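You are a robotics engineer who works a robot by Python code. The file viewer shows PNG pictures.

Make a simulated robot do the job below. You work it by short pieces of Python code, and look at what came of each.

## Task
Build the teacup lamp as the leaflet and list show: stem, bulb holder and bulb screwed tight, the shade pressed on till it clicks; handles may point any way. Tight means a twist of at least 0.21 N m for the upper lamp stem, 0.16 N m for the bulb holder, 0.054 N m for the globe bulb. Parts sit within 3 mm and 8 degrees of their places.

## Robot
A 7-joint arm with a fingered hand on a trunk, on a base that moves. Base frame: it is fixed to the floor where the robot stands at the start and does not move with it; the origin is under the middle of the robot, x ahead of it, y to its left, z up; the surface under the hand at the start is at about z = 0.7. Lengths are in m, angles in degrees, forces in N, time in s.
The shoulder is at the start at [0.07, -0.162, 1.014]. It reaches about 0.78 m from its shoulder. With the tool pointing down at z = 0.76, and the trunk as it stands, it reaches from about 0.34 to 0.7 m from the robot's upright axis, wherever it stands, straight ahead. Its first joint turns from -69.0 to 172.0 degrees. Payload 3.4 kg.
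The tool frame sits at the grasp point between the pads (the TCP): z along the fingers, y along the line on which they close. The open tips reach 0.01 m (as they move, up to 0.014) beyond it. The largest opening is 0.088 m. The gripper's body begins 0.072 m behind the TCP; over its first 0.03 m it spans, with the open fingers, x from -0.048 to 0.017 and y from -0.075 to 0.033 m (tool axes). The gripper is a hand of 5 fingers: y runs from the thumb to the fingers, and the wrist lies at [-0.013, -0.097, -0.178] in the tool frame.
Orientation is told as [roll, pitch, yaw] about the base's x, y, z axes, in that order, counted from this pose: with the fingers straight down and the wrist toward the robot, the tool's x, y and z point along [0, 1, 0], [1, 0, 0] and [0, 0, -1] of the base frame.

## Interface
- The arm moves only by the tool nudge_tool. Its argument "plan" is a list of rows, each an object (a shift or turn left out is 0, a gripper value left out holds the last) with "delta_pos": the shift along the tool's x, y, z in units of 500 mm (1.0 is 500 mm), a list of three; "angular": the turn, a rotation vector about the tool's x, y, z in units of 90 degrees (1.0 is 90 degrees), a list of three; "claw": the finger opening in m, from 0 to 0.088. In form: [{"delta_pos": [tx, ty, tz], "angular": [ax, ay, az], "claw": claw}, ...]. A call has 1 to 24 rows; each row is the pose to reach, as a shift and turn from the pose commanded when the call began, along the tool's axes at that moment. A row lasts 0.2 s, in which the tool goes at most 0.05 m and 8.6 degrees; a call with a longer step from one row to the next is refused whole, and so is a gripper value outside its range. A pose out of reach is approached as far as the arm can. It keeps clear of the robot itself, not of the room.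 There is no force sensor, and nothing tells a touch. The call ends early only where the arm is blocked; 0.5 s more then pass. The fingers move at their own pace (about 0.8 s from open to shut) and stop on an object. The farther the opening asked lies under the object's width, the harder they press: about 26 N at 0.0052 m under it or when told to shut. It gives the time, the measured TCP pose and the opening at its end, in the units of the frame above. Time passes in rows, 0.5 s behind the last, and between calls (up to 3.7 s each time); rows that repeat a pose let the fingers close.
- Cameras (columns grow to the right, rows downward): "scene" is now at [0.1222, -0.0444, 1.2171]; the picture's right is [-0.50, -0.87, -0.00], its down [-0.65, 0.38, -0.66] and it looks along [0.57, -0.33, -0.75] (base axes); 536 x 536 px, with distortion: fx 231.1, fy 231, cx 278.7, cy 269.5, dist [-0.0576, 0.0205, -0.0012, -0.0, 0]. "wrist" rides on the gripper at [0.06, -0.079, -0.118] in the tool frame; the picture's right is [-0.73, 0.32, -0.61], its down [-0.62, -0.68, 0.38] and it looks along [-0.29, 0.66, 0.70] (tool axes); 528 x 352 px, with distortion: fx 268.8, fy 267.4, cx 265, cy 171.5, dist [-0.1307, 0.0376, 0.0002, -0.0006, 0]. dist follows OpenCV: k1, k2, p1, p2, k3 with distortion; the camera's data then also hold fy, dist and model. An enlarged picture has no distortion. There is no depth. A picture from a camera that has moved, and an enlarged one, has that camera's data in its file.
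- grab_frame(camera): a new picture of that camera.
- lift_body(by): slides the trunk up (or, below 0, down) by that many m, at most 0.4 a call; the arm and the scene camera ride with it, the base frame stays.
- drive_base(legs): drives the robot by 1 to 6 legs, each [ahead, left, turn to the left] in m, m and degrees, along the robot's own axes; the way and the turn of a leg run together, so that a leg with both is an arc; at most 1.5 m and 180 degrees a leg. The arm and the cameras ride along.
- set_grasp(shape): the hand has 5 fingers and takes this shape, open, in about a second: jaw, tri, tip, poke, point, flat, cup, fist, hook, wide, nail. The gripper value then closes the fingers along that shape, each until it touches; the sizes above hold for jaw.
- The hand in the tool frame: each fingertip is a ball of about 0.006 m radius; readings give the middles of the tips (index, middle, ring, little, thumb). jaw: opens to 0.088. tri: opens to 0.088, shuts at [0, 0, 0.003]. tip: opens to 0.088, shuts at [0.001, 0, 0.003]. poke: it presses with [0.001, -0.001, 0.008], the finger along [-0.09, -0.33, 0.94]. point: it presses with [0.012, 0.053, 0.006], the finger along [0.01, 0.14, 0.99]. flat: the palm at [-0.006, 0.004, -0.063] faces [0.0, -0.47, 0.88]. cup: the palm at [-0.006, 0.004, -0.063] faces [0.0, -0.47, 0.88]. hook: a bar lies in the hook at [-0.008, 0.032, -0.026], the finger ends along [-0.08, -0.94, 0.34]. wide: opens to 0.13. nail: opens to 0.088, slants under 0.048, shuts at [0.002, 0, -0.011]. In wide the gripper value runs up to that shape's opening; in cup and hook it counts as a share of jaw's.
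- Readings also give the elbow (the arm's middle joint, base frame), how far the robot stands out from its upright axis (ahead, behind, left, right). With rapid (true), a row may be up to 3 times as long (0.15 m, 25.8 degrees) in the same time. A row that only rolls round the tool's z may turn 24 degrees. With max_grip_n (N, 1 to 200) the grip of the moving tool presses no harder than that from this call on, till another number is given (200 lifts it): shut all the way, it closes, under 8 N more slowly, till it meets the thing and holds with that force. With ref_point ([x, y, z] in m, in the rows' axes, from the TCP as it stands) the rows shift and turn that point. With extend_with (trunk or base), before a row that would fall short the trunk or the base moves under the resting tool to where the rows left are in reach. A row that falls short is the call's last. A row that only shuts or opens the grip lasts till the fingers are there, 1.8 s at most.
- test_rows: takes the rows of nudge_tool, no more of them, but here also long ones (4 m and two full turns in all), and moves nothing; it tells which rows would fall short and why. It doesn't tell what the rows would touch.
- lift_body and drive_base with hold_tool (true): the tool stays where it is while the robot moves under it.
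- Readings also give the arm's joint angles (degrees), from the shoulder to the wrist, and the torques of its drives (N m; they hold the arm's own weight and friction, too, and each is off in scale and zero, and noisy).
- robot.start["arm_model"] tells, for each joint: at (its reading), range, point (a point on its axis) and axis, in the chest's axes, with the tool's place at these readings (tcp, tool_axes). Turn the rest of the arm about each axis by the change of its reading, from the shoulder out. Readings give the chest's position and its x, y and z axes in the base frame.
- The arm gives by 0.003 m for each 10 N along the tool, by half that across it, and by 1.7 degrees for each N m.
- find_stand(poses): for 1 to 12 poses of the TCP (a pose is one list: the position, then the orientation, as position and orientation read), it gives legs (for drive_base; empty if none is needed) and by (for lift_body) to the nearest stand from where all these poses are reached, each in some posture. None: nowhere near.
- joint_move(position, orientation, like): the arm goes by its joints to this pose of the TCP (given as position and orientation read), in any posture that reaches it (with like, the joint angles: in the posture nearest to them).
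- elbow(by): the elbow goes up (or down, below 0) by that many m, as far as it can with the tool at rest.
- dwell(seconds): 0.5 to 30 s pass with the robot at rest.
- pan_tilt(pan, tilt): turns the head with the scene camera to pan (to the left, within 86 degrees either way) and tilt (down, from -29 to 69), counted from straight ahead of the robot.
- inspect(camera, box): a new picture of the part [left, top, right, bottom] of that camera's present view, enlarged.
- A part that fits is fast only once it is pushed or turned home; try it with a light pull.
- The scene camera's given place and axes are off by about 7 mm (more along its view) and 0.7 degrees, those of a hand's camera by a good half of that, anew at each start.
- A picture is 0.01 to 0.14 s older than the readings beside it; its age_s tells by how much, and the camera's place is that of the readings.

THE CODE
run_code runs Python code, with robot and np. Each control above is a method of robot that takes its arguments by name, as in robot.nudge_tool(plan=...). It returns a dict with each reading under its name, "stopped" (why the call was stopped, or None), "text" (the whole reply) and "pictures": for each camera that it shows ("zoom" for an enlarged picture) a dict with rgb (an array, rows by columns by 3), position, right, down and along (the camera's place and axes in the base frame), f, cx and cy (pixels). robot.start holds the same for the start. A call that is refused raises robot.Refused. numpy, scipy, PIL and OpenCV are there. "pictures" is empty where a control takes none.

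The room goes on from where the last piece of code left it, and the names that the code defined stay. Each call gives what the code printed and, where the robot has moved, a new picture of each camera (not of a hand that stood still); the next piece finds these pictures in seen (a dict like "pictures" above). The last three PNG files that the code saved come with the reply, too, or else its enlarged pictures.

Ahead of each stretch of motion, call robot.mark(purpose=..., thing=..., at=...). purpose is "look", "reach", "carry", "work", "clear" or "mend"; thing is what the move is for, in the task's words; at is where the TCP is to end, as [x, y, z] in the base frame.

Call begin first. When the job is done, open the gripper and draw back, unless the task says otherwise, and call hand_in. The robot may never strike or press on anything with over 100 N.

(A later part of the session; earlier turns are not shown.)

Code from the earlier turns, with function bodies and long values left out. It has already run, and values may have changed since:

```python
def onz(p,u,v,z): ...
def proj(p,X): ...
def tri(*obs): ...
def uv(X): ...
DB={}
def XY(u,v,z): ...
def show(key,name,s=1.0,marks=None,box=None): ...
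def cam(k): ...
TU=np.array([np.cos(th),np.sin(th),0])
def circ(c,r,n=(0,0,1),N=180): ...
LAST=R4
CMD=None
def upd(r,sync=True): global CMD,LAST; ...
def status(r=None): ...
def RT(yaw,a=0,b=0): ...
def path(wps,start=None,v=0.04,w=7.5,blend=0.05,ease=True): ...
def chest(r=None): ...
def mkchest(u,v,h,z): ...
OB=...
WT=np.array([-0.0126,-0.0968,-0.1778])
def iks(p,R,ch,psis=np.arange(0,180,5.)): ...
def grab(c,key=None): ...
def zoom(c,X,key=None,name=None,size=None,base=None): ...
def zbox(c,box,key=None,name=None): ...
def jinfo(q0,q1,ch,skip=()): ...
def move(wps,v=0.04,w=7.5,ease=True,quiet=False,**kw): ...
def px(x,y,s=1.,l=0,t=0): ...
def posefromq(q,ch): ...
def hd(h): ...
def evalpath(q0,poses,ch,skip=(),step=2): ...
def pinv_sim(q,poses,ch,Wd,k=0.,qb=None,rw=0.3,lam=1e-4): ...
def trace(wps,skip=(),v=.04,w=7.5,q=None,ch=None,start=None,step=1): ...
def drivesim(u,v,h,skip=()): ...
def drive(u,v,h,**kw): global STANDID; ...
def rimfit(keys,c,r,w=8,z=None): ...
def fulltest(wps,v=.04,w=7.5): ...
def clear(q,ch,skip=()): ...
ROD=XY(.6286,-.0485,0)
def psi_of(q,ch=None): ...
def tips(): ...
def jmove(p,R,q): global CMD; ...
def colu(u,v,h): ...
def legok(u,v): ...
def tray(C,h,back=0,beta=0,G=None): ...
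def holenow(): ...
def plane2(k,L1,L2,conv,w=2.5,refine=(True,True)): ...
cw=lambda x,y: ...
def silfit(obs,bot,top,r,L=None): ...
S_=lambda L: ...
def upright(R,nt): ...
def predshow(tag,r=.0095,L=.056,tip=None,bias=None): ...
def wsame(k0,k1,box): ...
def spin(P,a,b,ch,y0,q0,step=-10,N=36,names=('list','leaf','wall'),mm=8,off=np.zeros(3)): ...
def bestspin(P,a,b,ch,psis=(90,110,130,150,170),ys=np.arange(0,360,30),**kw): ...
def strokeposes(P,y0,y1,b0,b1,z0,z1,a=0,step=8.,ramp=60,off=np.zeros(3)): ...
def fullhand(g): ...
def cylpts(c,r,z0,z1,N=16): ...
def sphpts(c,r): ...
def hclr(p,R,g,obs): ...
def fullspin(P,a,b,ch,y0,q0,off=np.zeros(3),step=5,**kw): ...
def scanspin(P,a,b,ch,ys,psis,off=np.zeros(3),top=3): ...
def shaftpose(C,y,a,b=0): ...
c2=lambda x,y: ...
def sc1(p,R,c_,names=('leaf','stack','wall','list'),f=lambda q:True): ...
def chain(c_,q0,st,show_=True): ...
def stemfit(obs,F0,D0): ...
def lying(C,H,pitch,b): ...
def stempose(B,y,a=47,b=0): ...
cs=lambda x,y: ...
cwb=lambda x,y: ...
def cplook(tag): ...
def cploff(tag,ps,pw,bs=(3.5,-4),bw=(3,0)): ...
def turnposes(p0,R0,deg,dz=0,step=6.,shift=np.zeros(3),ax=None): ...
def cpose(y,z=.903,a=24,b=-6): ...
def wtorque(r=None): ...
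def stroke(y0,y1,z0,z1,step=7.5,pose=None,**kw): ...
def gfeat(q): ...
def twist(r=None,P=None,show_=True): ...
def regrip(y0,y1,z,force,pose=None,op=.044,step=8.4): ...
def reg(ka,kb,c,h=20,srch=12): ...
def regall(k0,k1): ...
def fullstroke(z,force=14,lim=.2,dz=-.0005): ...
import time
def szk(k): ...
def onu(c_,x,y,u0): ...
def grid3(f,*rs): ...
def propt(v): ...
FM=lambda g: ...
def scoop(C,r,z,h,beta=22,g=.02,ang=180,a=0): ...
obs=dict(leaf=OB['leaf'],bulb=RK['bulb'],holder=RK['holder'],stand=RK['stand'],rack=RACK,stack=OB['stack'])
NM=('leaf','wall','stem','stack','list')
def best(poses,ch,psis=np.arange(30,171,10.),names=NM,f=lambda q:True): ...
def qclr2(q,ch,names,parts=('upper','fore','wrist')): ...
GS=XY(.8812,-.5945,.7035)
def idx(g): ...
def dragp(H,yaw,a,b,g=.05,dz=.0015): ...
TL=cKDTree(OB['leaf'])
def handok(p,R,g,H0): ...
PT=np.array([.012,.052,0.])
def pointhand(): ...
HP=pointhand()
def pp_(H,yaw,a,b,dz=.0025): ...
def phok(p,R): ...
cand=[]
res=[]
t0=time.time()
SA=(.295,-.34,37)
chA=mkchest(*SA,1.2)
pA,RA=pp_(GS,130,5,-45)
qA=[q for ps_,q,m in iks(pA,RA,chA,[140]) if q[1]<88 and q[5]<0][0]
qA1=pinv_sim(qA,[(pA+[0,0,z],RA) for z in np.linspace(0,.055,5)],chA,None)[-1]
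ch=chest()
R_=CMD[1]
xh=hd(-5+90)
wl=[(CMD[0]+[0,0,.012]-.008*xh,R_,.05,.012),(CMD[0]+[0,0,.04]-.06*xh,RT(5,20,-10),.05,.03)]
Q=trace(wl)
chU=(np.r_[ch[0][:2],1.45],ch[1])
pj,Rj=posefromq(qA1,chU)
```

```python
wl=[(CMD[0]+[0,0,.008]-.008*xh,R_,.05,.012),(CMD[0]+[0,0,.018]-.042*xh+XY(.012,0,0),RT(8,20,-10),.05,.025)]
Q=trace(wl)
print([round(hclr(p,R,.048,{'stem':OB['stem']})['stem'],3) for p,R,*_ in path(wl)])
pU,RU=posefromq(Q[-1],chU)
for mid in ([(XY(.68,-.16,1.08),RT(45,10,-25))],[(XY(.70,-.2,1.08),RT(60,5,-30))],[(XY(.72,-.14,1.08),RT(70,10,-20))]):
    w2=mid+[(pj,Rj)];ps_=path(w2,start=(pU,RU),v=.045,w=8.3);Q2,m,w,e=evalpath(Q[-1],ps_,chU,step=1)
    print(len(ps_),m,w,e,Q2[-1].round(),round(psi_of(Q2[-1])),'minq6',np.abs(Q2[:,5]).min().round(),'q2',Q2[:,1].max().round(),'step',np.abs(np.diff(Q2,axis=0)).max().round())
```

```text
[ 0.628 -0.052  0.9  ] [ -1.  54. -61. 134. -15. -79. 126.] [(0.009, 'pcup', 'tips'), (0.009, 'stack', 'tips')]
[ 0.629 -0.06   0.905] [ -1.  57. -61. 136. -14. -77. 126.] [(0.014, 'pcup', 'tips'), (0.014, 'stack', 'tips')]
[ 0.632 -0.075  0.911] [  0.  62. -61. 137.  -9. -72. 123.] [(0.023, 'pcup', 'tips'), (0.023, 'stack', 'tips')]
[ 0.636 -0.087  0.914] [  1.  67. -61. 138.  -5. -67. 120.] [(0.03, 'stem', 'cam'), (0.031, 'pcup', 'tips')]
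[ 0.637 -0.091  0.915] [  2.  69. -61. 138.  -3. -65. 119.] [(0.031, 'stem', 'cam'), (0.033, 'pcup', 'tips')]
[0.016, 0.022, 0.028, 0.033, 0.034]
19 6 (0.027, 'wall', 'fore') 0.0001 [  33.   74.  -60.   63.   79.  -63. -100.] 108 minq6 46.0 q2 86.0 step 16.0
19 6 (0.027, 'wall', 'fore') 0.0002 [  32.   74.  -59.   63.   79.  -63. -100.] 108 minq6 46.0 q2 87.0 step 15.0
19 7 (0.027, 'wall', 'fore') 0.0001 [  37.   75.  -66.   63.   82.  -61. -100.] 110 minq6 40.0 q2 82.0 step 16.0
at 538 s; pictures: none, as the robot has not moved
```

```python
for mid in ((XY(.72,-.16,1.07),RT(70,10,-25)),(XY(.76,-.22,1.06),RT(80,10,-35)),(XY(.78,-.26,1.05),RT(90,5,-35))):
    ps_=path([mid],start=(pU,RU),v=.045,w=8.3);Q2,m,w,e=evalpath(Q[-1],ps_,chU,step=1)
    print(len(ps_),m,w,e,Q2[-1].round(),jinfo(Q2[-1],qA1,chU))
    print([min((float(x[0]),k,x[1]) for k,x in clear(Q2[-1]+(qA1-Q2[-1])*s,chU).items()) for s in np.linspace(0,1,6)])
```

```text
11 7 (0.038, 'stem', 'tips') 0.0001 [ 31.  80. -65. 116.  74. -52.   7.] (np.float64(0.038), np.float64(1.019), np.float64(0.318), (0.027, 'wall', 'fore'))
[(0.104, 'leaf', 'tips'), (0.061, 'leaf', 'tips'), (0.045, 'leaf', 'tips'), (0.063, 'leaf', 'tips'), (0.054, 'wall', 'fore'), (0.027, 'wall', 'fore')]
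12 7 (0.04, 'stem', 'tips') 0.0001 [ 32.  78. -64. 103.  81. -64. -15.] (np.float64(0.029), np.float64(1.024), np.float64(0.243), (0.027, 'wall', 'fore'))
[(0.071, 'leaf', 'tips'), (0.057, 'leaf', 'tips'), (0.056, 'leaf', 'tips'), (0.066, 'wall', 'fore'), (0.046, 'wall', 'fore'), (0.027, 'wall', 'fore')]
14 7 (0.04, 'stem', 'tips') 0.0001 [ 30.  81. -64. 101.  79. -59. -31.] (np.float64(0.027), np.float64(1.021), np.float64(0.201), (0.027, 'wall', 'fore'))
[(0.063, 'leaf', 'tips'), (0.054, 'leaf', 'tips'), (0.058, 'leaf', 'tips'), (0.068, 'wall', 'fore'), (0.047, 'wall', 'fore'), (0.027, 'wall', 'fore')]
at 538 s; pictures: none, as the robot has not moved
```

```python
robot.mark(purpose='clear',thing='upper lamp stem',at=[float(x) for x in wl[-1][0]])
move(wl,max_grip_n=200,quiet=True)
assert not LAST['stopped']
robot.mark(purpose='reach',thing='green saucer',at=[float(x) for x in pA])
upd(robot.lift_body(by=1.45-LAST['chest position'][2]));status()
move([(XY(.72,-.16,1.075),RT(70,10,-25))],v=.045,w=8.3)
upd(robot.set_grasp(shape='point'),False);print(np.array(LAST['fingertips']))
zoom('scene',ROD+[0,0,.95],'st_sz',size=90);show('st_sz','a.png',1.5)
```

```text
t 541.8 stop None pos [ 0.5707 -0.2953  1.0442] uv [ 0.6362 -0.0901  1.0442] ori [20.2, 9.8, -11.2] grip 0.0489 tri
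  q [2.9, 68.6, -62.3, 138.3, -4.2, -66.0, 119.3] tq [2.99, 8.29, 2.27, 3.68, -0.29, -0.03, -0.02] elbow uv [ 0.6353 -0.4076  1.3132] base [0.2444, -0.2078, 17.8] chest z 1.4481
  meas-cmd mm [0. 0. 0.] deg [0. 0. 0.]
t 544.4 stop None pos [ 0.6262 -0.3889  1.0748] uv [ 0.7195 -0.1601  1.0748] ori [9.9, 25.2, 50.8] grip 0.049 tri
  q [31.2, 80.3, -64.0, 117.3, 74.0, -53.4, 7.7] tq [5.25, 8.16, 3.97, 1.48, 0.05, 0.14, -0.03] elbow uv [ 0.6763 -0.4064  1.3905] base [0.2444, -0.2078, 17.8] chest z 1.4481
  meas-cmd mm [-0.5  0.1 -0.2] deg [-0.21  0.06  0.14]
[[ 0.0119  0.0525  0.0014]
 [-0.0075 -0.0058 -0.0464]
 [-0.0207 -0.0091 -0.0468]
 [-0.0314 -0.0089 -0.0523]
 [ 0.0158  0.0284 -0.0232]]
at 546 s; pictures: scene, wrist, a.png
```

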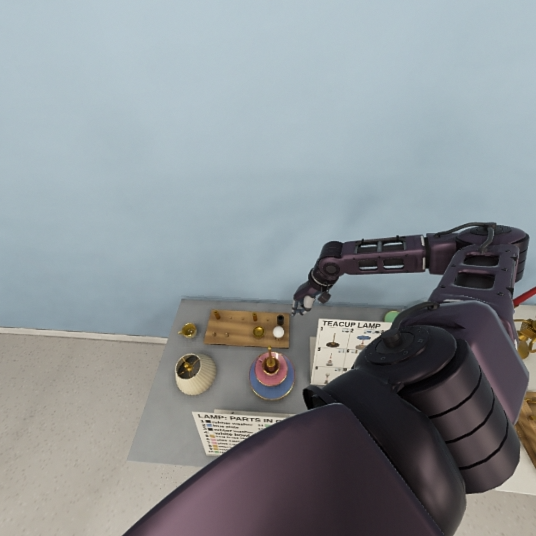

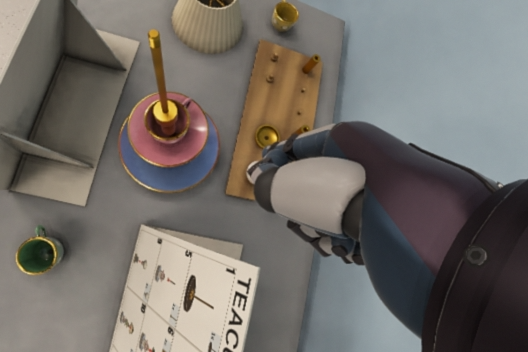

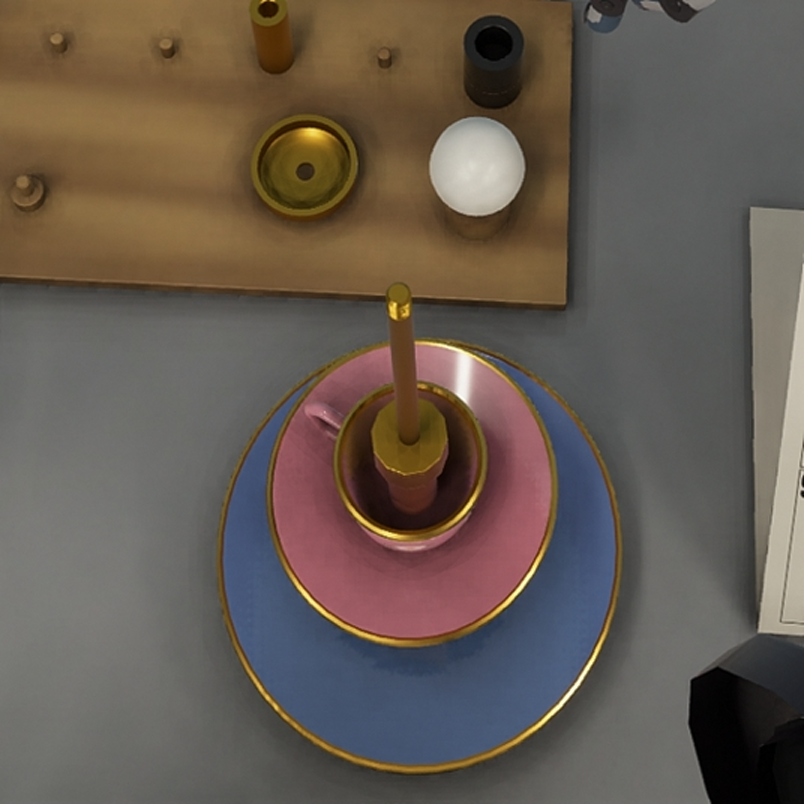

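```python
grab('wrist','st_w');zoom('wrist',ROD+[0,0,.99],'st_wz',base=DB['st_w'],size=170);show('st_wz','b.png',2)
show('st_sz','a.png',4,box=(200,160,340,360))
```

```text
at 546 s; pictures: b.png, a.png
```

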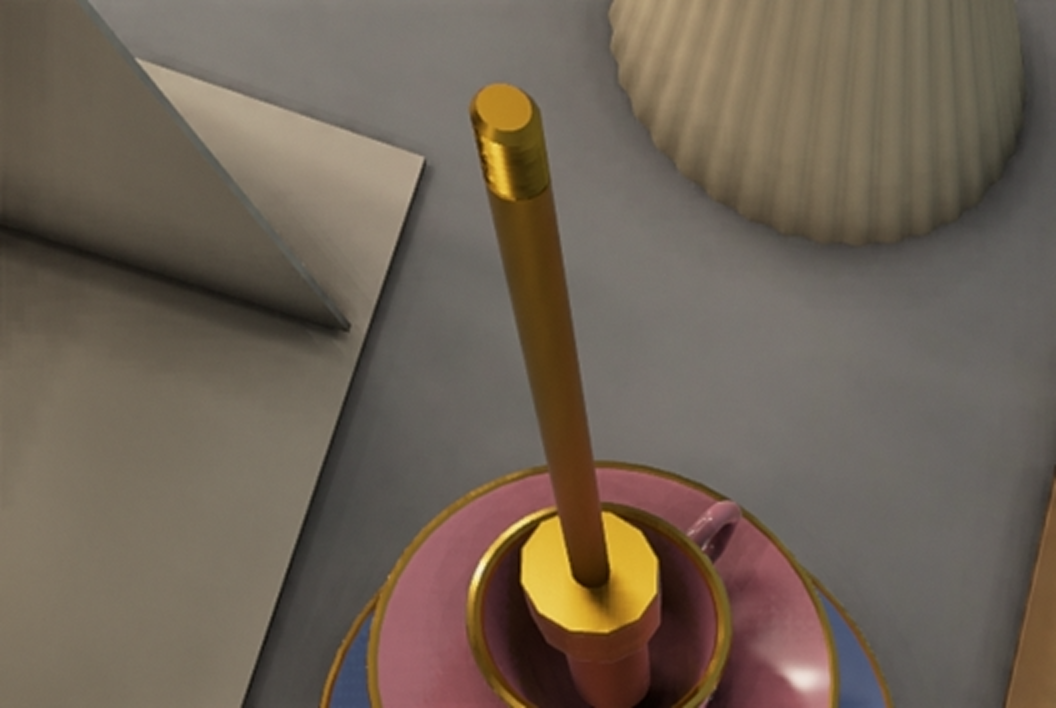

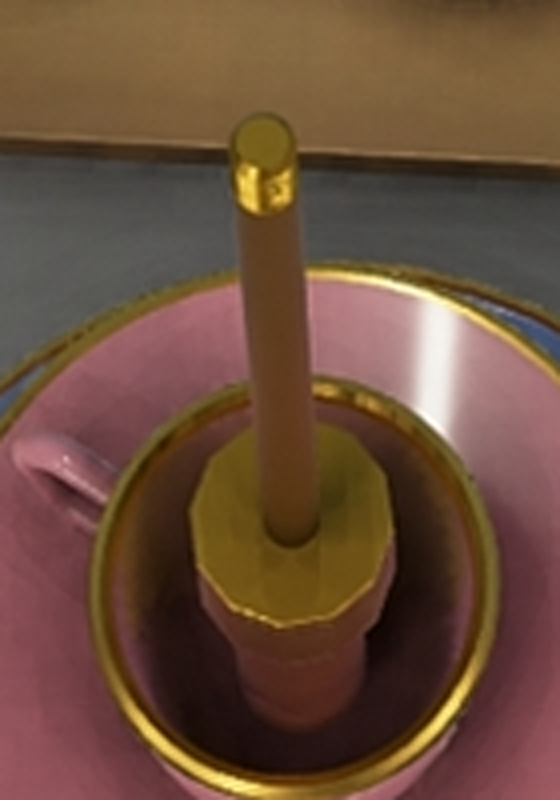

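```python
A_,B_=cam('st_sz'),cam('st_wz')
ST,e=tri((A_,*px(262,142,4,200,160)),(B_,*px(504,107,2)));print('top',uv(ST),e)
CT,e=tri((A_,*px(292,522,4,200,160)),(B_,*px(590,571,2)));print('coupling top',uv(CT),e)
q0=np.array(LAST['joint angles']);ch=chest()
qA1=pinv_sim(qA,[(pA+XY(-.008,0,0)*z/.055+[0,0,z],RA) for z in np.linspace(0,.055,5)],chA,None)[-1]
pj,Rj=posefromq(qA1,ch);ji=jinfo(q0,qA1,ch);print(ji);assert ji[3][0]>.025
jmove(pj,Rj,qA1)
c,l=drivesim(*SA);assert c>.02 and l>.03
```

```text
top [ 0.6278 -0.0489  1.0563] [0.0004, 0.0004]
coupling top [ 0.628  -0.0486  0.9076] [0.0002, 0.0002]
(np.float64(0.036), np.float64(1.021), np.float64(0.314), (0.034, 'wall', 'fore'))
t 548.8 stop None pos [ 0.7334 -0.6697  1.0432] uv [ 0.9135 -0.3897  1.0432] ori [5.1, 44.8, 110.6] grip 0.0 point
  q [72.9, 75.8, -117.8, 66.8, 94.8, -50.2, -96.2] tq [6.52, 4.66, 2.82, -0.79, -0.12, -0.14, -0.01] elbow uv [ 0.7041 -0.376   1.4065] base [0.2444, -0.2078, 17.8] chest z 1.4491
  meas-cmd mm [-0.8 -0.8 -0.6] deg [ 0.04  0.1  -0.1 ]
drive clearance (0.037, 'wall', 'fore') legs 0.049
at 549 s; pictures: scene, wrist
```

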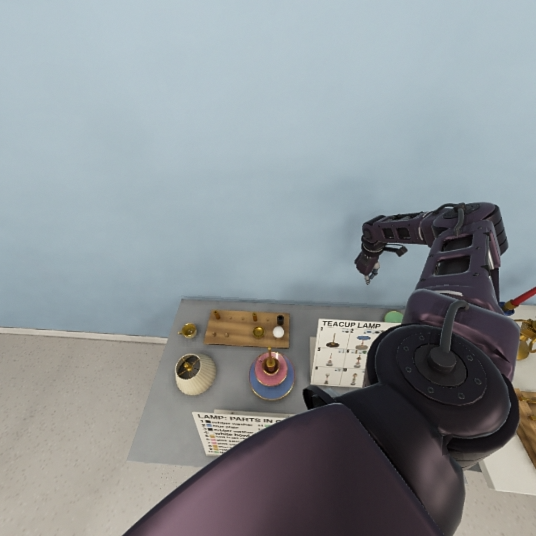

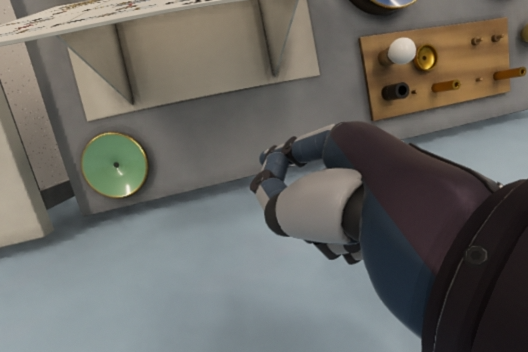

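```python
drive(*SA)
grab('wrist','g1_w');c_,r_=rimfit(['g1_w'],GS+[0,0,.01],.056,w=6,z=.7136)
ch=chest();q0=np.array(LAST['joint angles'])
for dz in (0,.1,.2,.25):
    c2=(ch[0]-[0,0,dz],ch[1]);print(dz,sorted((float(x[0]),k,x[1]) for k,x in clear(q0,c2).items())[:3])
print('tip',uv(tips()[0]))
show('g1_w','a.png',2,marks=np.vstack([proj(cam('g1_w'),circ(c_,r_,N=24)),proj(cam('g1_w'),np.array([XY(.76,v,.963) for v in np.arange(-.625,-.2,.03)])),proj(cam('g1_w'),XY(.80,-.625,.701))]))
```

```text
t 551.0 stop None pos [ 0.652  -0.8857  1.0434] uv [ 0.9081 -0.6204  1.0434] ori [5.0, 44.8, 110.1] grip 0.0 point
  q [72.9, 75.8, -117.7, 66.8, 94.9, -50.1, -96.3] tq [6.59, 4.42, 2.56, -0.98, -0.12, -0.14, 0.0] elbow uv [ 0.6978 -0.6048  1.4065] base [0.1641, -0.4175, 17.1] chest z 1.4496
  meas-cmd mm [0. 0. 0.] deg [0. 0. 0.]
  base uv [ 0.2932 -0.3393  0.    ] 36.400000000000006
{'g1_w': 34} [ 0.8797 -0.5935  0.7136] 0.0552 0.00013
0 [(0.04, 'wall', 'fore'), (0.119, 'leaf', 'tips'), (0.291, 'gsau', 'tips')]
0.1 [(0.039, 'wall', 'fore'), (0.1, 'leaf', 'palm1'), (0.193, 'gsau', 'tips')]
0.2 [(0.039, 'wall', 'fore'), (0.069, 'leaf', 'cam'), (0.099, 'gsau', 'tips')]
0.25 [(0.039, 'wall', 'fore'), (0.059, 'gsau', 'tips'), (0.059, 'leaf', 'fore')]
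tip [ 0.8769 -0.6008  1.0074]
at 551 s; pictures: scene, wrist, a.png
```

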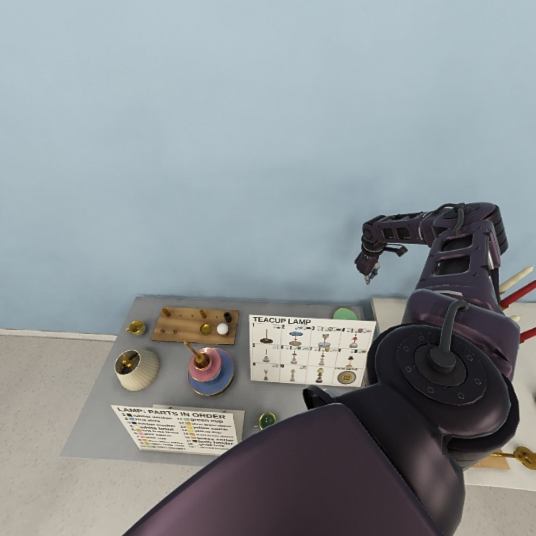

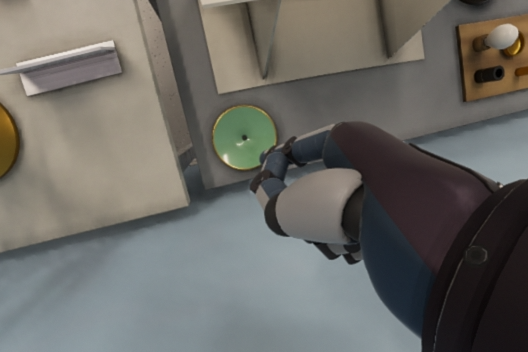

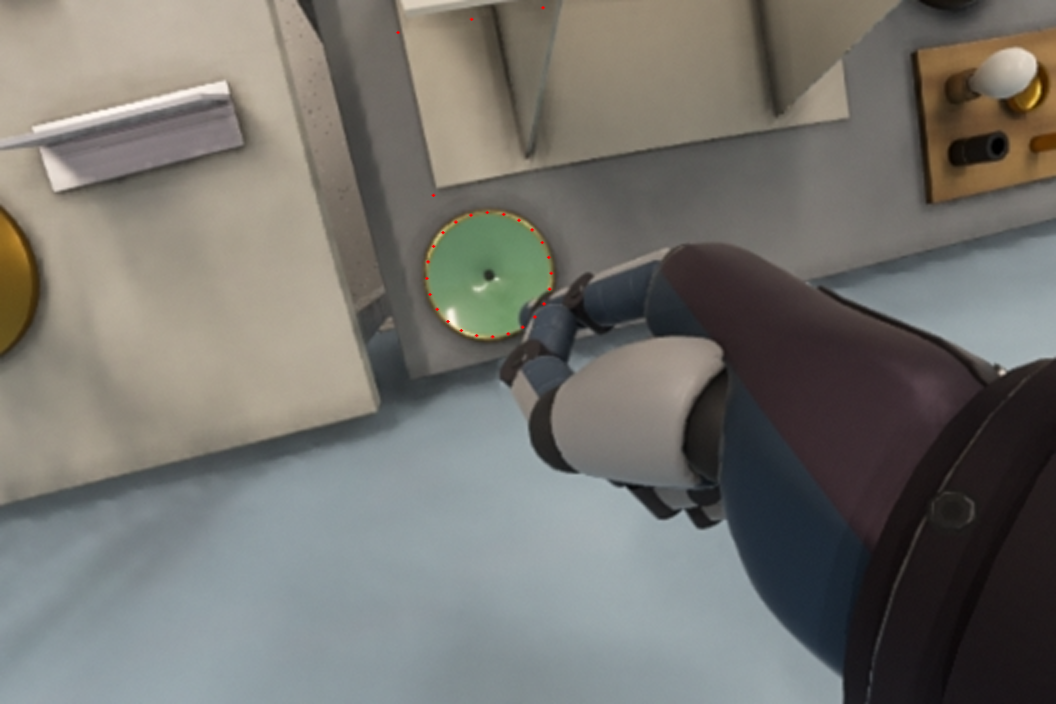

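```python
zbox('wrist',[140,125,240,215],'gw');show('gw','a.png',1.8,marks=np.vstack([proj(cam('gw'),np.array([XY(u,v,0) for u in (.95,.975) for v in np.arange(-.80,-.72,.01)])),proj(cam('gw'),np.array([XY(.956,v,.6995) for v in np.arange(-.68,-.62,.01)]))]))
print(uv(cam('gw')['position']))
upd(robot.lift_body(by=-.25));status()
grab('wrist','g2_w');c_,r_=rimfit(['g2_w'],c_,.056,w=8,z=.7136);print('tip',uv(tips()[0]))
show('g2_w','b.png',2,marks=np.vstack([proj(cam('g2_w'),circ(c_,r_,N=24)),proj(cam('g2_w'),np.r_[c_[:2],.7035]),proj(cam('g2_w'),tips()[0])]))
```

```text
[ 0.8488 -0.6272  1.1902]
t 554.7 stop None pos [ 0.6529 -0.8856  0.7946] uv [ 0.9089 -0.62    0.7946] ori [5.1, 44.9, 110.2] grip 0.0 point
  q [71.5, 75.8, -116.1, 66.4, 94.6, -50.4, -96.4] tq [5.71, 4.1, 2.75, -1.5, 0.01, -0.03, -0.1] elbow uv [ 0.697  -0.6079  1.1581] base [0.164, -0.4176, 17.2] chest z 1.2007
  meas-cmd mm [0. 0. 0.] deg [0. 0. 0.]
{'g2_w': 26} [ 0.8812 -0.5933  0.7136] 0.0563 6e-05
tip [ 0.8777 -0.6005  0.7585]
at 555 s; pictures: scene, wrist, a.png, b.png
```

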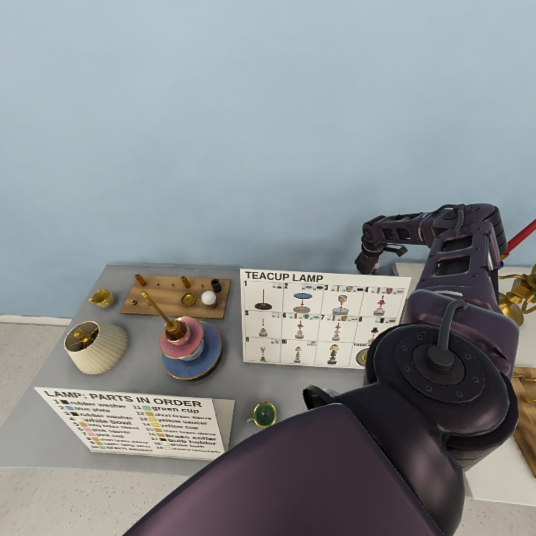

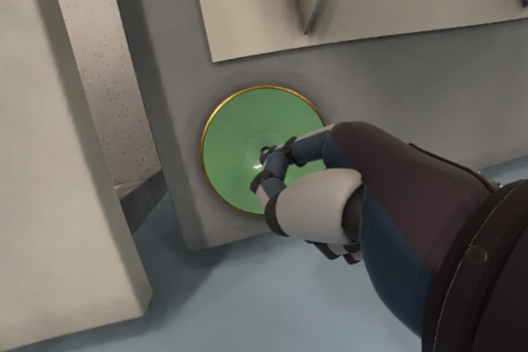

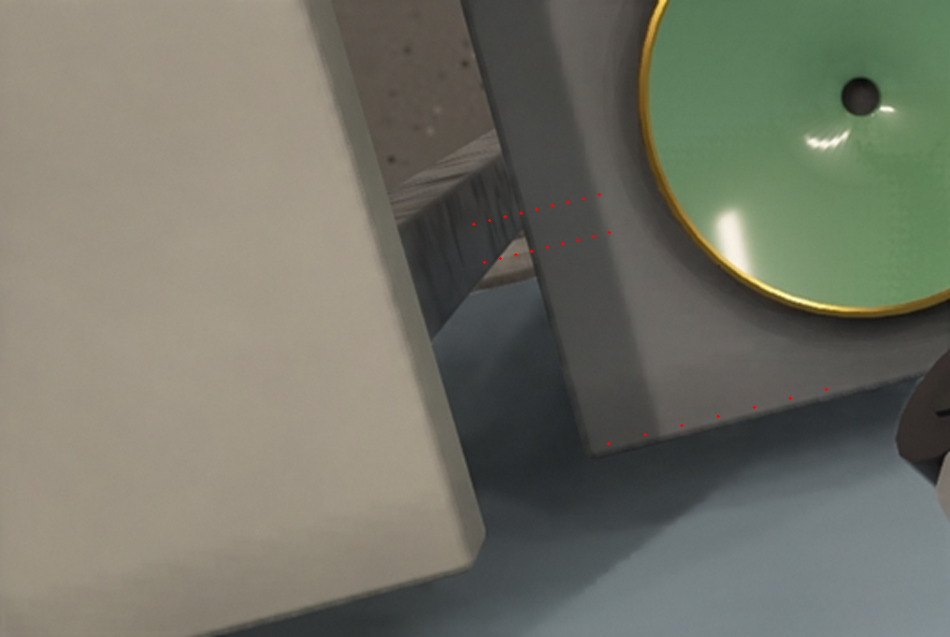

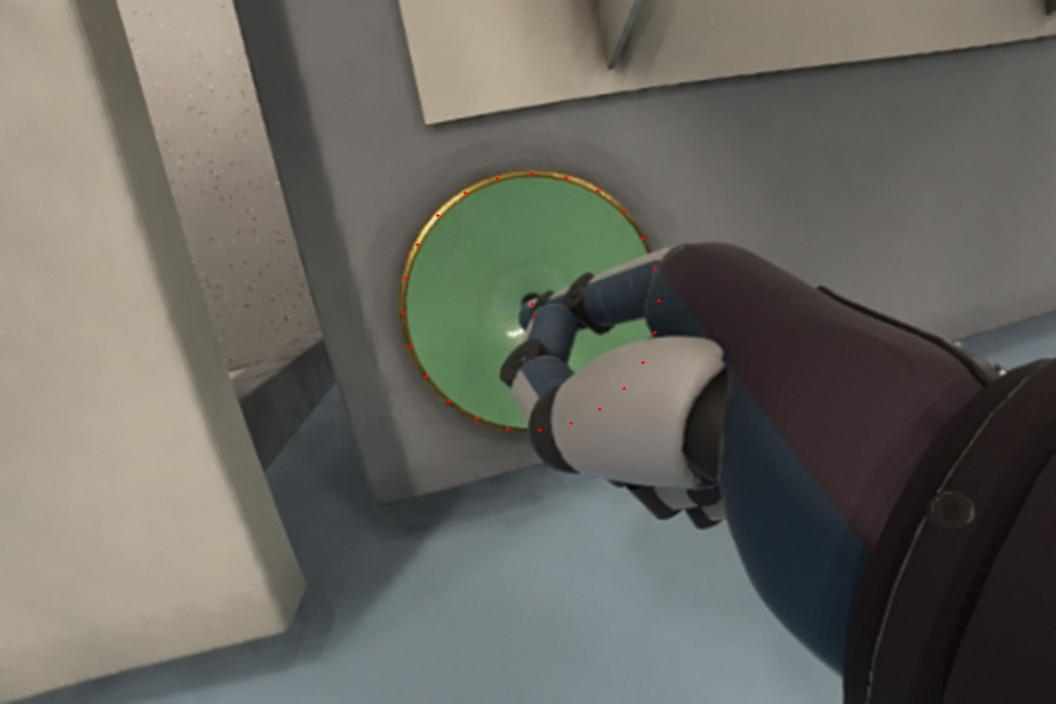

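```python
PT=np.array(LAST['fingertips'][0]);print(PT,uv(onz(cam('g2_w'),*cw(531,303),.7035)))
GS=np.r_[c_[:2],.7035]+XY(-.0005,-.0003,0)
p1,R1=pp_(GS,130,5,-45,dz=.012)
trace([(p1,R1,None,.025)])
move([(p1,R1,None,.025)])
grab('wrist','g3_w');c_,r_=rimfit(['g3_w'],c_,.056,w=8,z=.7136);print('tip',uv(tips()[0]))
zbox('wrist',[215,120,315,190],'g3z')
show('g3z','b.png',1.5,marks=np.vstack([proj(cam('g3z'),circ(np.r_[c_[:2],.7035],.0053,N=12)),proj(cam('g3z'),tips()[0])]))
```

```text
[0.0115 0.0502 0.0019] [ 0.8808 -0.5936  0.7035]
[ 0.909 -0.619  0.789] [  70.   75. -116.   65.   96.  -49.  -98.] [(0.038, 'wall', 'fore'), (0.055, 'gsau', 'tips')]
[ 0.91  -0.616  0.773] [  67.   72. -116.   61.   99.  -47.  -99.] [(0.036, 'wall', 'fore'), (0.047, 'leaf', 'fore')]
[ 0.912 -0.614  0.758] [  64.   69. -116.   58.  101.  -45. -101.] [(0.035, 'wall', 'fore'), (0.038, 'leaf', 'fore')]
[ 0.912 -0.613  0.752] [  63.   68. -116.   56.  102.  -44. -101.] [(0.035, 'leaf', 'fore'), (0.036, 'wall', 'fore')]
t 555.9 stop None pos [ 0.6588 -0.8785  0.7492] uv [ 0.9121 -0.6114  0.7492] ori [5.2, 44.9, 110.7] grip 0.0 point
  q [62.6, 68.2, -114.9, 56.6, 101.2, -44.6, -100.4] tq [6.34, 5.89, 2.21, -1.5, -0.04, -0.03, -0.03] elbow uv [ 0.7118 -0.578   1.128 ] base [0.164, -0.4176, 17.2] chest z 1.2006
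  meas-cmd mm [ 0.6  1.4 -2.4] deg [ 0.04  0.17 -0.14]
{'g3_w': 28} [ 0.88   -0.5936  0.7136] 0.0565 7e-05
tip [ 0.8808 -0.5921  0.7132]
at 556 s; pictures: scene, wrist, b.png
```

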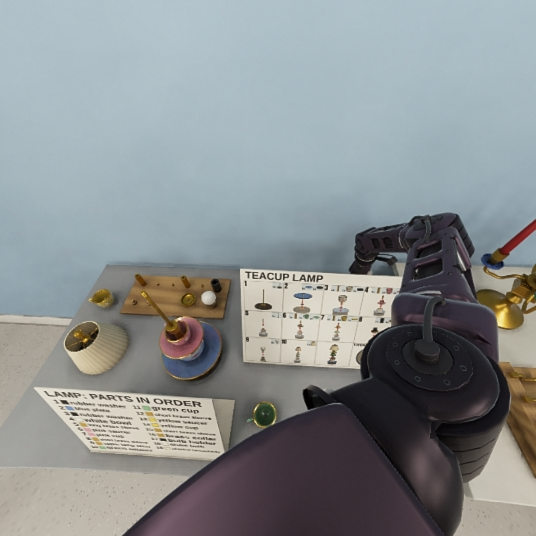

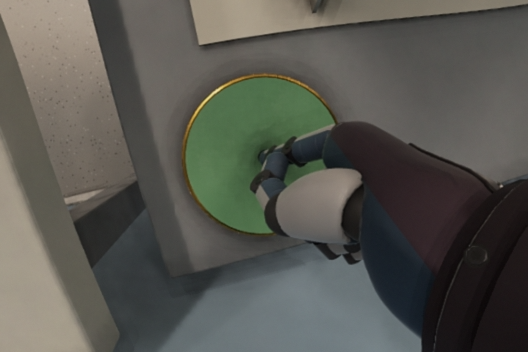

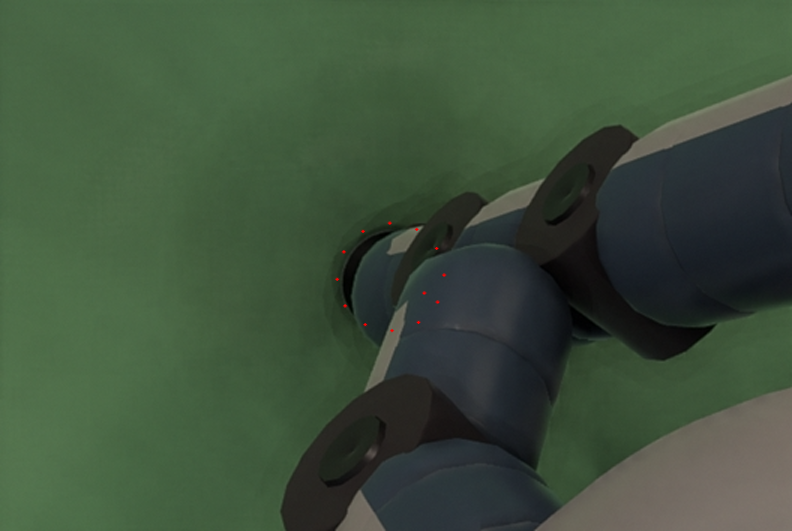

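```python
OB['wall']=OB['wall']+XY(.004,0,0)
res=[]
for beta in (24,30):
 for hh,vc in ((-15,-.185),(-22,-.195),(-30,-.21)):
  CWx=XY(.929,vc,.7);PB=[scoop(CWx,.07,.707,hh,beta,ang=180+hh/3),scoop(CWx,.03,.707,hh,beta,ang=180+hh)]
  o={}
  for p,R in PB:
      for k,x in hclr(p,R,.02,obs).items(): o[k]=min(o.get(k,9),x)
  print(beta,hh,vc,{k:round(x*1000) for k,x in o.items() if k not in('wall','floor')})
  for z in (1.2,1.26):
   for v in (.03,.055):
      print('    ',z,v,best(PB,mkchest(.295,v,36.4,z),psis=(140,150,160,170)))
```

```text
24 -15 -0.185 {'leaf': 26, 'bulb': 29, 'holder': 33, 'stand': 36, 'rack': 12, 'stack': 61}
     1.2 0.03 (np.float64(-4.8), 150, np.float64(-0.008), [[66.0, 69.0, -137.0, 90.0, 13.0, -37.0, -40.0], [68.0, 65.0, -138.0, 81.0, 21.0, -30.0, -46.0]])
     1.2 0.055 (np.float64(-2.9), 150, np.float64(-0.005), [[61.0, 73.0, -131.0, 88.0, 11.0, -34.0, -42.0], [64.0, 69.0, -133.0, 79.0, 20.0, -27.0, -48.0]])
     1.26 0.03 (np.float64(2.4), 160, np.float64(0.004), [[55.0, 58.0, -136.0, 75.0, 7.0, -31.0, -26.0], [55.0, 55.0, -136.0, 64.0, 15.0, -23.0, -32.0]])
     1.26 0.055 (np.float64(3.9), 160, np.float64(0.006), [[50.0, 61.0, -130.0, 73.0, 4.0, -28.0, -27.0], [52.0, 57.0, -132.0, 62.0, 12.0, -20.0, -33.0]])
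24 -22 -0.195 {'leaf': 28, 'bulb': 30, 'holder': 30, 'stand': 37, 'rack': 11, 'stack': 63}
     1.2 0.03 (np.float64(-1.1), 150, np.float64(-0.002), [[68.0, 68.0, -138.0, 89.0, 19.0, -38.0, -37.0], [69.0, 64.0, -139.0, 79.0, 28.0, -32.0, -44.0]])
     1.2 0.055 (np.float64(0.7), 150, np.float64(0.001), [[63.0, 71.0, -133.0, 88.0, 17.0, -36.0, -40.0], [65.0, 67.0, -135.0, 78.0, 27.0, -29.0, -47.0]])
     1.26 0.03 (np.float64(5.5), 160, np.float64(0.009), [[56.0, 57.0, -137.0, 73.0, 15.0, -32.0, -25.0], [56.0, 53.0, -137.0, 62.0, 25.0, -24.0, -34.0]])
     1.26 0.055 (np.float64(6.8), 160, np.float64(0.011), [[52.0, 60.0, -132.0, 72.0, 12.0, -29.0, -27.0], [53.0, 56.0, -133.0, 60.0, 23.0, -21.0, -36.0]])
24 -30 -0.21 {'leaf': 25, 'bulb': 36, 'holder': 32, 'stand': 44, 'rack': 14, 'stack': 68}
     1.2 0.03 (np.float64(-1.1), 150, np.float64(-0.002), [[68.0, 67.0, -139.0, 87.0, 26.0, -39.0, -35.0], [69.0, 63.0, -139.0, 76.0, 36.0, -33.0, -44.0]])
     1.2 0.055 (np.float64(1.3), 150, np.float64(0.002), [[64.0, 70.0, -134.0, 86.0, 24.0, -37.0, -38.0], [66.0, 66.0, -135.0, 75.0, 35.0, -31.0, -47.0]])
     1.26 0.03 (np.float64(6.9), 160, np.float64(0.012), [[56.0, 56.0, -138.0, 71.0, 24.0, -32.0, -25.0], [56.0, 52.0, -137.0, 59.0, 37.0, -24.0, -38.0]])
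     1.26 0.055 (np.float64(8.2), 160, np.float64(0.014), [[53.0, 59.0, -133.0, 70.0, 21.0, -30.0, -27.0], [53.0, 54.0, -133.0, 57.0, 36.0, -22.0, -40.0]])
30 -15 -0.185 {'leaf': 26, 'bulb': 31, 'holder': 33, 'stand': 37, 'rack': 18, 'stack': 82}
     1.2 0.03 (np.float64(-6.7), 150, np.float64(-0.011), [[71.0, 69.0, -141.0, 88.0, 25.0, -29.0, -50.0], [72.0, 65.0, -140.0, 78.0, 38.0, -23.0, -61.0]])
     1.2 0.055 (np.float64(-5.1), 150, np.float64(-0.008), [[67.0, 73.0, -136.0, 86.0, 25.0, -27.0, -54.0], [68.0, 69.0, -136.0, 76.0, 39.0, -21.0, -66.0]])
     1.26 0.03 (np.float64(-0.7), 160, np.float64(-0.001), [[58.0, 59.0, -138.0, 73.0, 17.0, -23.0, -35.0], [58.0, 55.0, -138.0, 61.0, 34.0, -15.0, -50.0]])
     1.26 0.055 (np.float64(1.0), 160, np.float64(0.002), [[54.0, 62.0, -133.0, 71.0, 15.0, -20.0, -37.0], [54.0, 58.0, -134.0, 59.0, 35.0, -12.0, -54.0]])
30 -22 -0.195 {'leaf': 32, 'bulb': 33, 'holder': 30, 'stand': 38, 'rack': 19, 'stack': 85}
     1.2 0.03 (np.float64(-4.7), 150, np.float64(-0.008), [[72.0, 68.0, -141.0, 87.0, 30.0, -31.0, -47.0], [72.0, 64.0, -140.0, 77.0, 44.0, -25.0, -59.0]])
     1.2 0.055 (np.float64(-3.1), 150, np.float64(-0.005), [[68.0, 72.0, -137.0, 86.0, 30.0, -29.0, -51.0], [69.0, 67.0, -137.0, 75.0, 45.0, -23.0, -64.0]])
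     1.26 0.03 (np.float64(1.4), 160, np.float64(0.002), [[59.0, 58.0, -139.0, 72.0, 25.0, -24.0, -35.0], [58.0, 54.0, -138.0, 60.0, 44.0, -16.0, -53.0]])
     1.26 0.055 (np.float64(2.9), 160, np.float64(0.005), [[55.0, 61.0, -134.0, 70.0, 23.0, -21.0, -37.0], [55.0, 56.0, -134.0, 57.0, 46.0, -14.0, -58.0]])
30 -30 -0.21 {'leaf': 34, 'bulb': 40, 'holder': 34, 'stand': 45, 'rack': 21, 'stack': 91}
     1.2 0.03 (np.float64(-4.4), 150, np.float64(-0.007), [[72.0, 68.0, -141.0, 85.0, 36.0, -32.0, -45.0], [71.0, 63.0, -140.0, 74.0, 51.0, -27.0, -59.0]])
     1.2 0.055 (np.float64(-2.9), 150, np.float64(-0.005), [[69.0, 71.0, -137.0, 84.0, 36.0, -30.0, -49.0], [68.0, 66.0, -137.0, 72.0, 52.0, -25.0, -64.0]])
     1.26 0.03 (np.float64(1.8), 160, np.float64(0.003), [[59.0, 57.0, -139.0, 70.0, 34.0, -24.0, -36.0], [57.0, 53.0, -138.0, 56.0, 58.0, -18.0, -58.0]])
     1.26 0.055 (np.float64(3.2), 160, np.float64(0.005), [[55.0, 60.0, -134.0, 68.0, 33.0, -22.0, -39.0], [54.0, 55.0, -134.0, 54.0, 60.0, -16.0, -65.0]])
at 556 s; pictures: none, as the robot has not moved
```

```python
res=[];t0=time.time()
for beta,hh,vc in ((22,-22,-.188),(22,-30,-.203),(26,-24,-.19)):
  CWx=XY(.929,vc,.7);PB=[scoop(CWx,.07,.707,hh,beta,ang=180+hh/3),scoop(CWx,.03,.707,hh,beta,ang=180+hh)]
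  for z in (1.2,1.26):
   for v in (.0,.04,.08,.11):
    for u,h in ((.28,47),(.26,58),(.24,70),(.22,82)):
        if colu(u,v,h)>.274 or legok(u,v)<.028: continue
        res.append((best(PB,mkchest(u,v,h,z),psis=(160,170,180,190,200)),u,v,h,z,beta,hh,vc))
print(time.time()-t0)
for r in sorted(res,key=lambda x:-x[0][0])[:16]: print(r)
```

```text
1.4029831886291504
((np.float64(19.5), 170, np.float64(0.033), [[34.0, 67.0, -119.0, 65.0, 12.0, -25.0, -16.0], [37.0, 62.0, -122.0, 51.0, 26.0, -16.0, -28.0]]), 0.28, 0.08, 47, 1.26, 22, -30, -0.203)
((np.float64(19.3), 180, np.float64(0.032), [[30.0, 83.0, -120.0, 75.0, -6.0, -18.0, 2.0], [37.0, 79.0, -127.0, 63.0, -4.0, -9.0, 2.0]]), 0.26, 0.08, 58, 1.2, 26, -24, -0.19)
((np.float64(19.2), 180, np.float64(0.032), [[24.0, 70.0, -115.0, 64.0, -2.0, -24.0, 0.0], [26.0, 66.0, -118.0, 51.0, 3.0, -14.0, -2.0]]), 0.26, 0.04, 58, 1.26, 22, -22, -0.188)
((np.float64(18.8), 180, np.float64(0.031), [[-15.0, 83.0, -75.0, 77.0, 1.0, -25.0, -0.0], [4.0, 81.0, -94.0, 65.0, 6.0, -16.0, -3.0]]), 0.24, 0.0, 70, 1.2, 22, -22, -0.188)
((np.float64(18.7), 180, np.float64(0.031), [[26.0, 70.0, -118.0, 63.0, 2.0, -18.0, -1.0], [28.0, 66.0, -120.0, 49.0, 15.0, -7.0, -12.0]]), 0.26, 0.04, 58, 1.26, 26, -24, -0.19)
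((np.float64(18.5), 180, np.float64(0.031), [[21.0, 83.0, -111.0, 77.0, -9.0, -24.0, 2.0], [33.0, 79.0, -123.0, 66.0, -7.0, -16.0, 4.0]]), 0.26, 0.08, 58, 1.2, 22, -22, -0.188)
((np.float64(18.5), 180, np.float64(0.031), [[-14.0, 84.0, -76.0, 75.0, 4.0, -18.0, -2.0], [7.0, 81.0, -97.0, 63.0, 16.0, -9.0, -12.0]]), 0.24, 0.0, 70, 1.2, 26, -24, -0.19)
((np.float64(18.2), 170, np.float64(0.03), [[28.0, 82.0, -111.0, 79.0, 15.0, -28.0, -16.0], [39.0, 79.0, -121.0, 68.0, 26.0, -20.0, -26.0]]), 0.26, 0.04, 58, 1.2, 22, -30, -0.203)
((np.float64(18.2), 170, np.float64(0.03), [[29.0, 69.0, -113.0, 66.0, 20.0, -28.0, -16.0], [31.0, 65.0, -116.0, 52.0, 36.0, -19.0, -30.0]]), 0.26, 0.0, 58, 1.26, 22, -30, -0.203)
((np.float64(17.9), 160, np.float64(0.03), [[-1.0, 70.0, -75.0, 62.0, 19.0, -25.0, -30.0], [10.0, 66.0, -85.0, 47.0, 38.0, -17.0, -48.0]]), 0.26, 0.04, 58, 1.26, 22, -30, -0.203)
((np.float64(17.7), 170, np.float64(0.029), [[-41.0, 80.0, -41.0, 75.0, 19.0, -25.0, -19.0], [-17.0, 79.0, -65.0, 62.0, 35.0, -17.0, -34.0]]), 0.24, 0.0, 70, 1.2, 22, -30, -0.203)
((np.float64(17.2), 170, np.float64(0.029), [[32.0, 68.0, -117.0, 67.0, 0.0, -26.0, -13.0], [36.0, 64.0, -121.0, 55.0, 8.0, -17.0, -18.0]]), 0.28, 0.08, 47, 1.26, 22, -22, -0.188)
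((np.float64(16.8), 180, np.float64(0.028), [[28.0, 82.0, -118.0, 75.0, 3.0, -23.0, -1.0], [35.0, 78.0, -126.0, 63.0, 12.0, -14.0, -7.0]]), 0.26, 0.08, 58, 1.2, 22, -30, -0.203)
((np.float64(16.3), 170, np.float64(0.027), [[36.0, 69.0, -120.0, 66.0, 7.0, -20.0, -17.0], [38.0, 64.0, -123.0, 52.0, 24.0, -11.0, -31.0]]), 0.28, 0.08, 47, 1.26, 26, -24, -0.19)
((np.float64(16.0), 170, np.float64(0.027), [[20.0, 83.0, -103.0, 81.0, 4.0, -29.0, -15.0], [35.0, 80.0, -118.0, 71.0, 12.0, -20.0, -19.0]]), 0.26, 0.04, 58, 1.2, 22, -22, -0.188)
((np.float64(16.0), 170, np.float64(0.027), [[26.0, 70.0, -111.0, 69.0, 9.0, -28.0, -14.0], [30.0, 66.0, -115.0, 56.0, 19.0, -19.0, -22.0]]), 0.26, 0.0, 58, 1.26, 22, -22, -0.188)
at 556 s; pictures: none, as the robot has not moved
```

```python
SP={0:(0,0),1:(.2,.1),2:(.08,-.2),8:(.14,-.21),9:(.30,-.18),10:(.30,-.11),6:(-.02,.2),7:(-.14,.22),3:(.2,.1),4:(.3,-.22),5:(.24,-.08)}
for k,d in DB.items():
    if not isinstance(d,dict) or 'rgb' not in d or d.get('cam')!='wrist' or d['f']>400: continue
    s=d.get('stand') or 0
    if s not in SP: continue
    c_=cam(k);X=XY(*SP[s],1.05);x,y=proj(c_,X);dd=(X-c_['position']);cs_=dd@c_['along']/np.linalg.norm(dd)
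    if cs_>.55: print(k,s,round(cs_,2),int(x),int(y),end=' | ')
print(LAST['text'][-900:])
```

```text
st6_w 9 0.82 290 -1 | time: 555.9
position: [0.6588, -0.8785, 0.7492]
orientation: [5.2, 44.9, 110.7]
grip_width: 0.0
shape: point
fingertips: [[0.0115, 0.0502, 0.0019], [-0.0078, -0.0055, -0.0483], [-0.021, -0.0077, -0.0526], [-0.0307, -0.0086, -0.0559], [0.0154, 0.027, -0.0235]]
joint angles: [62.6, 68.2, -114.9, 56.6, 101.2, -44.6, -100.4]
joint torques: [6.34, 5.89, 2.21, -1.5, -0.04, -0.03, -0.03]
elbow: [0.4808, -0.7808, 1.128]
joints allow a turn about the tool's z of: [30.0, -70.0]
trunk travel left (down, up): [-0.686, 0.254]
robot x, y, heading: [0.164, -0.4176, 17.2]
stands out: [0.403, 0.261, 0.261, 0.579]
chest position: [0.171, -0.4198, 1.2006]
chest axes: [[0.955, 0.2966, -0.0004], [-0.2966, 0.955, 0.0027], [0.0011, -0.0024, 1.0]]
head pan, tilt: [-34.9, 52.0]
at 556 s; pictures: none, as the robot has not moved
```

```python
show('st6_w','a.png',2);print(uv(cam('st6_w')['position']))
ch=chest();q0=np.array(LAST['joint angles'])
print(ch[0],uv(ch[0]))
```

```text
[ 0.7426 -0.1423  1.1455]
[ 0.171  -0.4198  1.2006] [ 0.3001 -0.3397  1.2006]
at 556 s; pictures: a.png
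```

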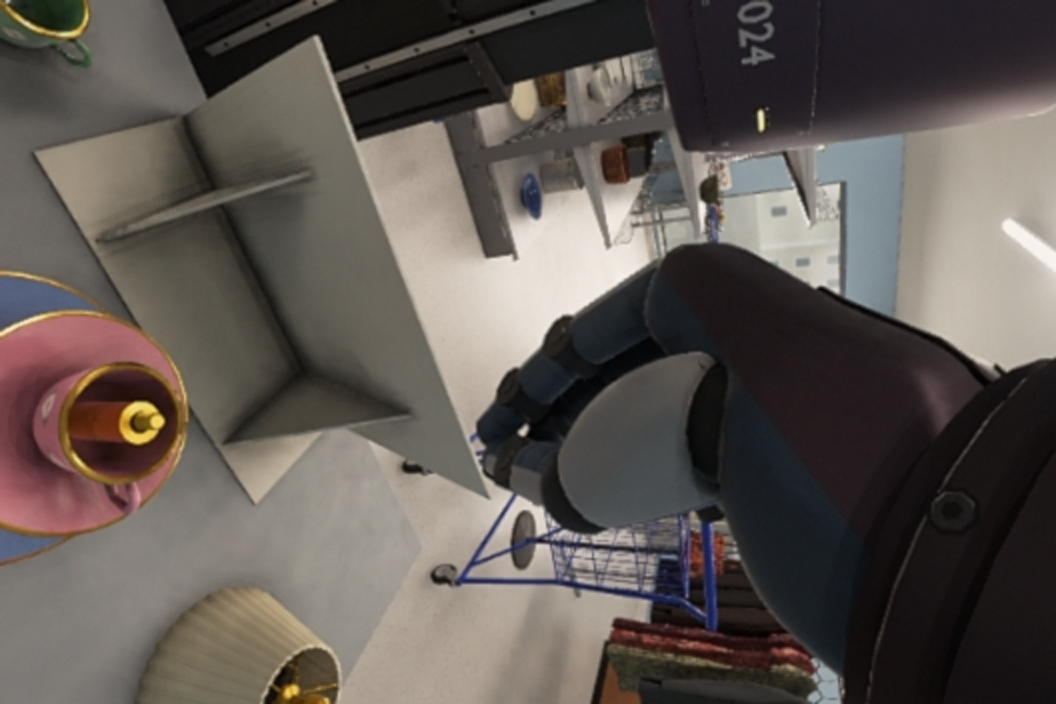

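```python
c_6=cam('st6_w')
for u0 in (.36,.40,.44): print(u0,onu(c_6,*cw(660,70),u0).round(3),onu(c_6,*cw(676,148),u0).round(3))
print(onu(c_6,*cw(317,37),.478).round(3))
```

```text
0.36 [ 0.36  -0.12   1.104] [ 0.36  -0.069  1.107]
0.4 [ 0.4   -0.123  1.109] [ 0.4   -0.077  1.111]
0.44 [ 0.44  -0.125  1.113] [ 0.44  -0.084  1.115]
[ 0.478 -0.186  0.947]
at 556 s; pictures: none, as the robot has not moved
```

```python
PT=np.array([.0118,.0515,.0015]);GS=XY(.8802,-.5942,.7035)
wd=[(*pp_(GS,130,5,-45,dz=.0032),None,.006),(*pp_(XY(.884,-.555,.7035),130,5,-45,dz=.002),None,.014)]
trace(wd)
robot.mark(purpose='work',thing='green saucer',at=[float(x) for x in pp_(XY(.925,-.19,.7035),130,5,-45)[0]])
move(wd[:1]);print('tip',uv(tips()[0]))
move(wd[1:]);print('tip',uv(tips()[0]),LAST['fingertips'][0])
grab('wrist','g4_w');c_,r_=rimfit(['g4_w'],np.r_[tips()[0][:2],.7136],.056,w=10,z=.7136)
zbox('wrist',[215,120,315,190],'g4z');show('g4z','b.png',1.5)
```

```text
[ 0.912 -0.613  0.75 ] [  62.   68. -115.   56.  102.  -44. -101.] [(0.034, 'leaf', 'fore'), (0.04, 'wall', 'fore')]
[ 0.912 -0.613  0.747] [  62.   68. -115.   55.  102.  -44. -102.] [(0.032, 'leaf', 'fore'), (0.04, 'wall', 'fore')]
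[ 0.913 -0.608  0.744] [  61.   67. -115.   55.  102.  -44. -102.] [(0.031, 'leaf', 'fore'), (0.039, 'wall', 'fore')]
[ 0.914 -0.598  0.743] [  62.   66. -115.   55.  102.  -44. -100.] [(0.031, 'leaf', 'fore'), (0.037, 'gsau', 'tips')]
[ 0.915 -0.587  0.743] [  63.   65. -115.   56.  100.  -45.  -98.] [(0.025, 'gsau', 'tips'), (0.032, 'leaf', 'fore')]
[ 0.916 -0.578  0.742] [  63.   64. -115.   56.  100.  -45.  -96.] [(0.017, 'gsau', 'tips'), (0.033, 'leaf', 'fore')]
[ 0.916 -0.575  0.742] [  63.   64. -116.   56.   99.  -45.  -96.] [(0.014, 'gsau', 'tips'), (0.033, 'leaf', 'fore')]
t 557.2 stop None pos [ 0.6583 -0.8797  0.7422] uv [ 0.9121 -0.6127  0.7422] ori [5.2, 44.7, 110.7] grip 0.0 point
  q [60.7, 66.8, -114.0, 53.8, 103.4, -44.2, -102.8] tq [5.79, 6.05, 1.99, -1.91, -0.08, 0.06, -0.08] elbow uv [ 0.7108 -0.5726  1.1192] base [0.164, -0.4176, 17.2] chest z 1.1998
  meas-cmd mm [ 0.1  1.6 -1.2] deg [ 0.23  0.24 -0.14]
tip [ 0.8806 -0.5933  0.7063]
t 558.8 stop None pos [ 0.673  -0.8447  0.7422] uv [ 0.9144 -0.5748  0.7422] ori [5.3, 44.7, 110.9] grip 0.0808 point
  q [63.3, 64.1, -114.5, 56.5, 98.7, -46.1, -95.5] tq [7.54, 3.91, 2.37, -1.27, 0.14, 0.43, 0.0] elbow uv [ 0.7197 -0.5593  1.1176] base [0.164, -0.4176, 17.2] chest z 1.1998
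  meas-cmd mm [-1.8  0.8 -0. ] deg [ 0.2   0.31 -0.01]
tip [ 0.8807 -0.5529  0.707 ] [0.0117, 0.0521, -0.001]
{'g4_w': 34} [ 0.8803 -0.5527  0.7136] 0.056 8e-05
at 559 s; pictures: scene, wrist, b.png
```

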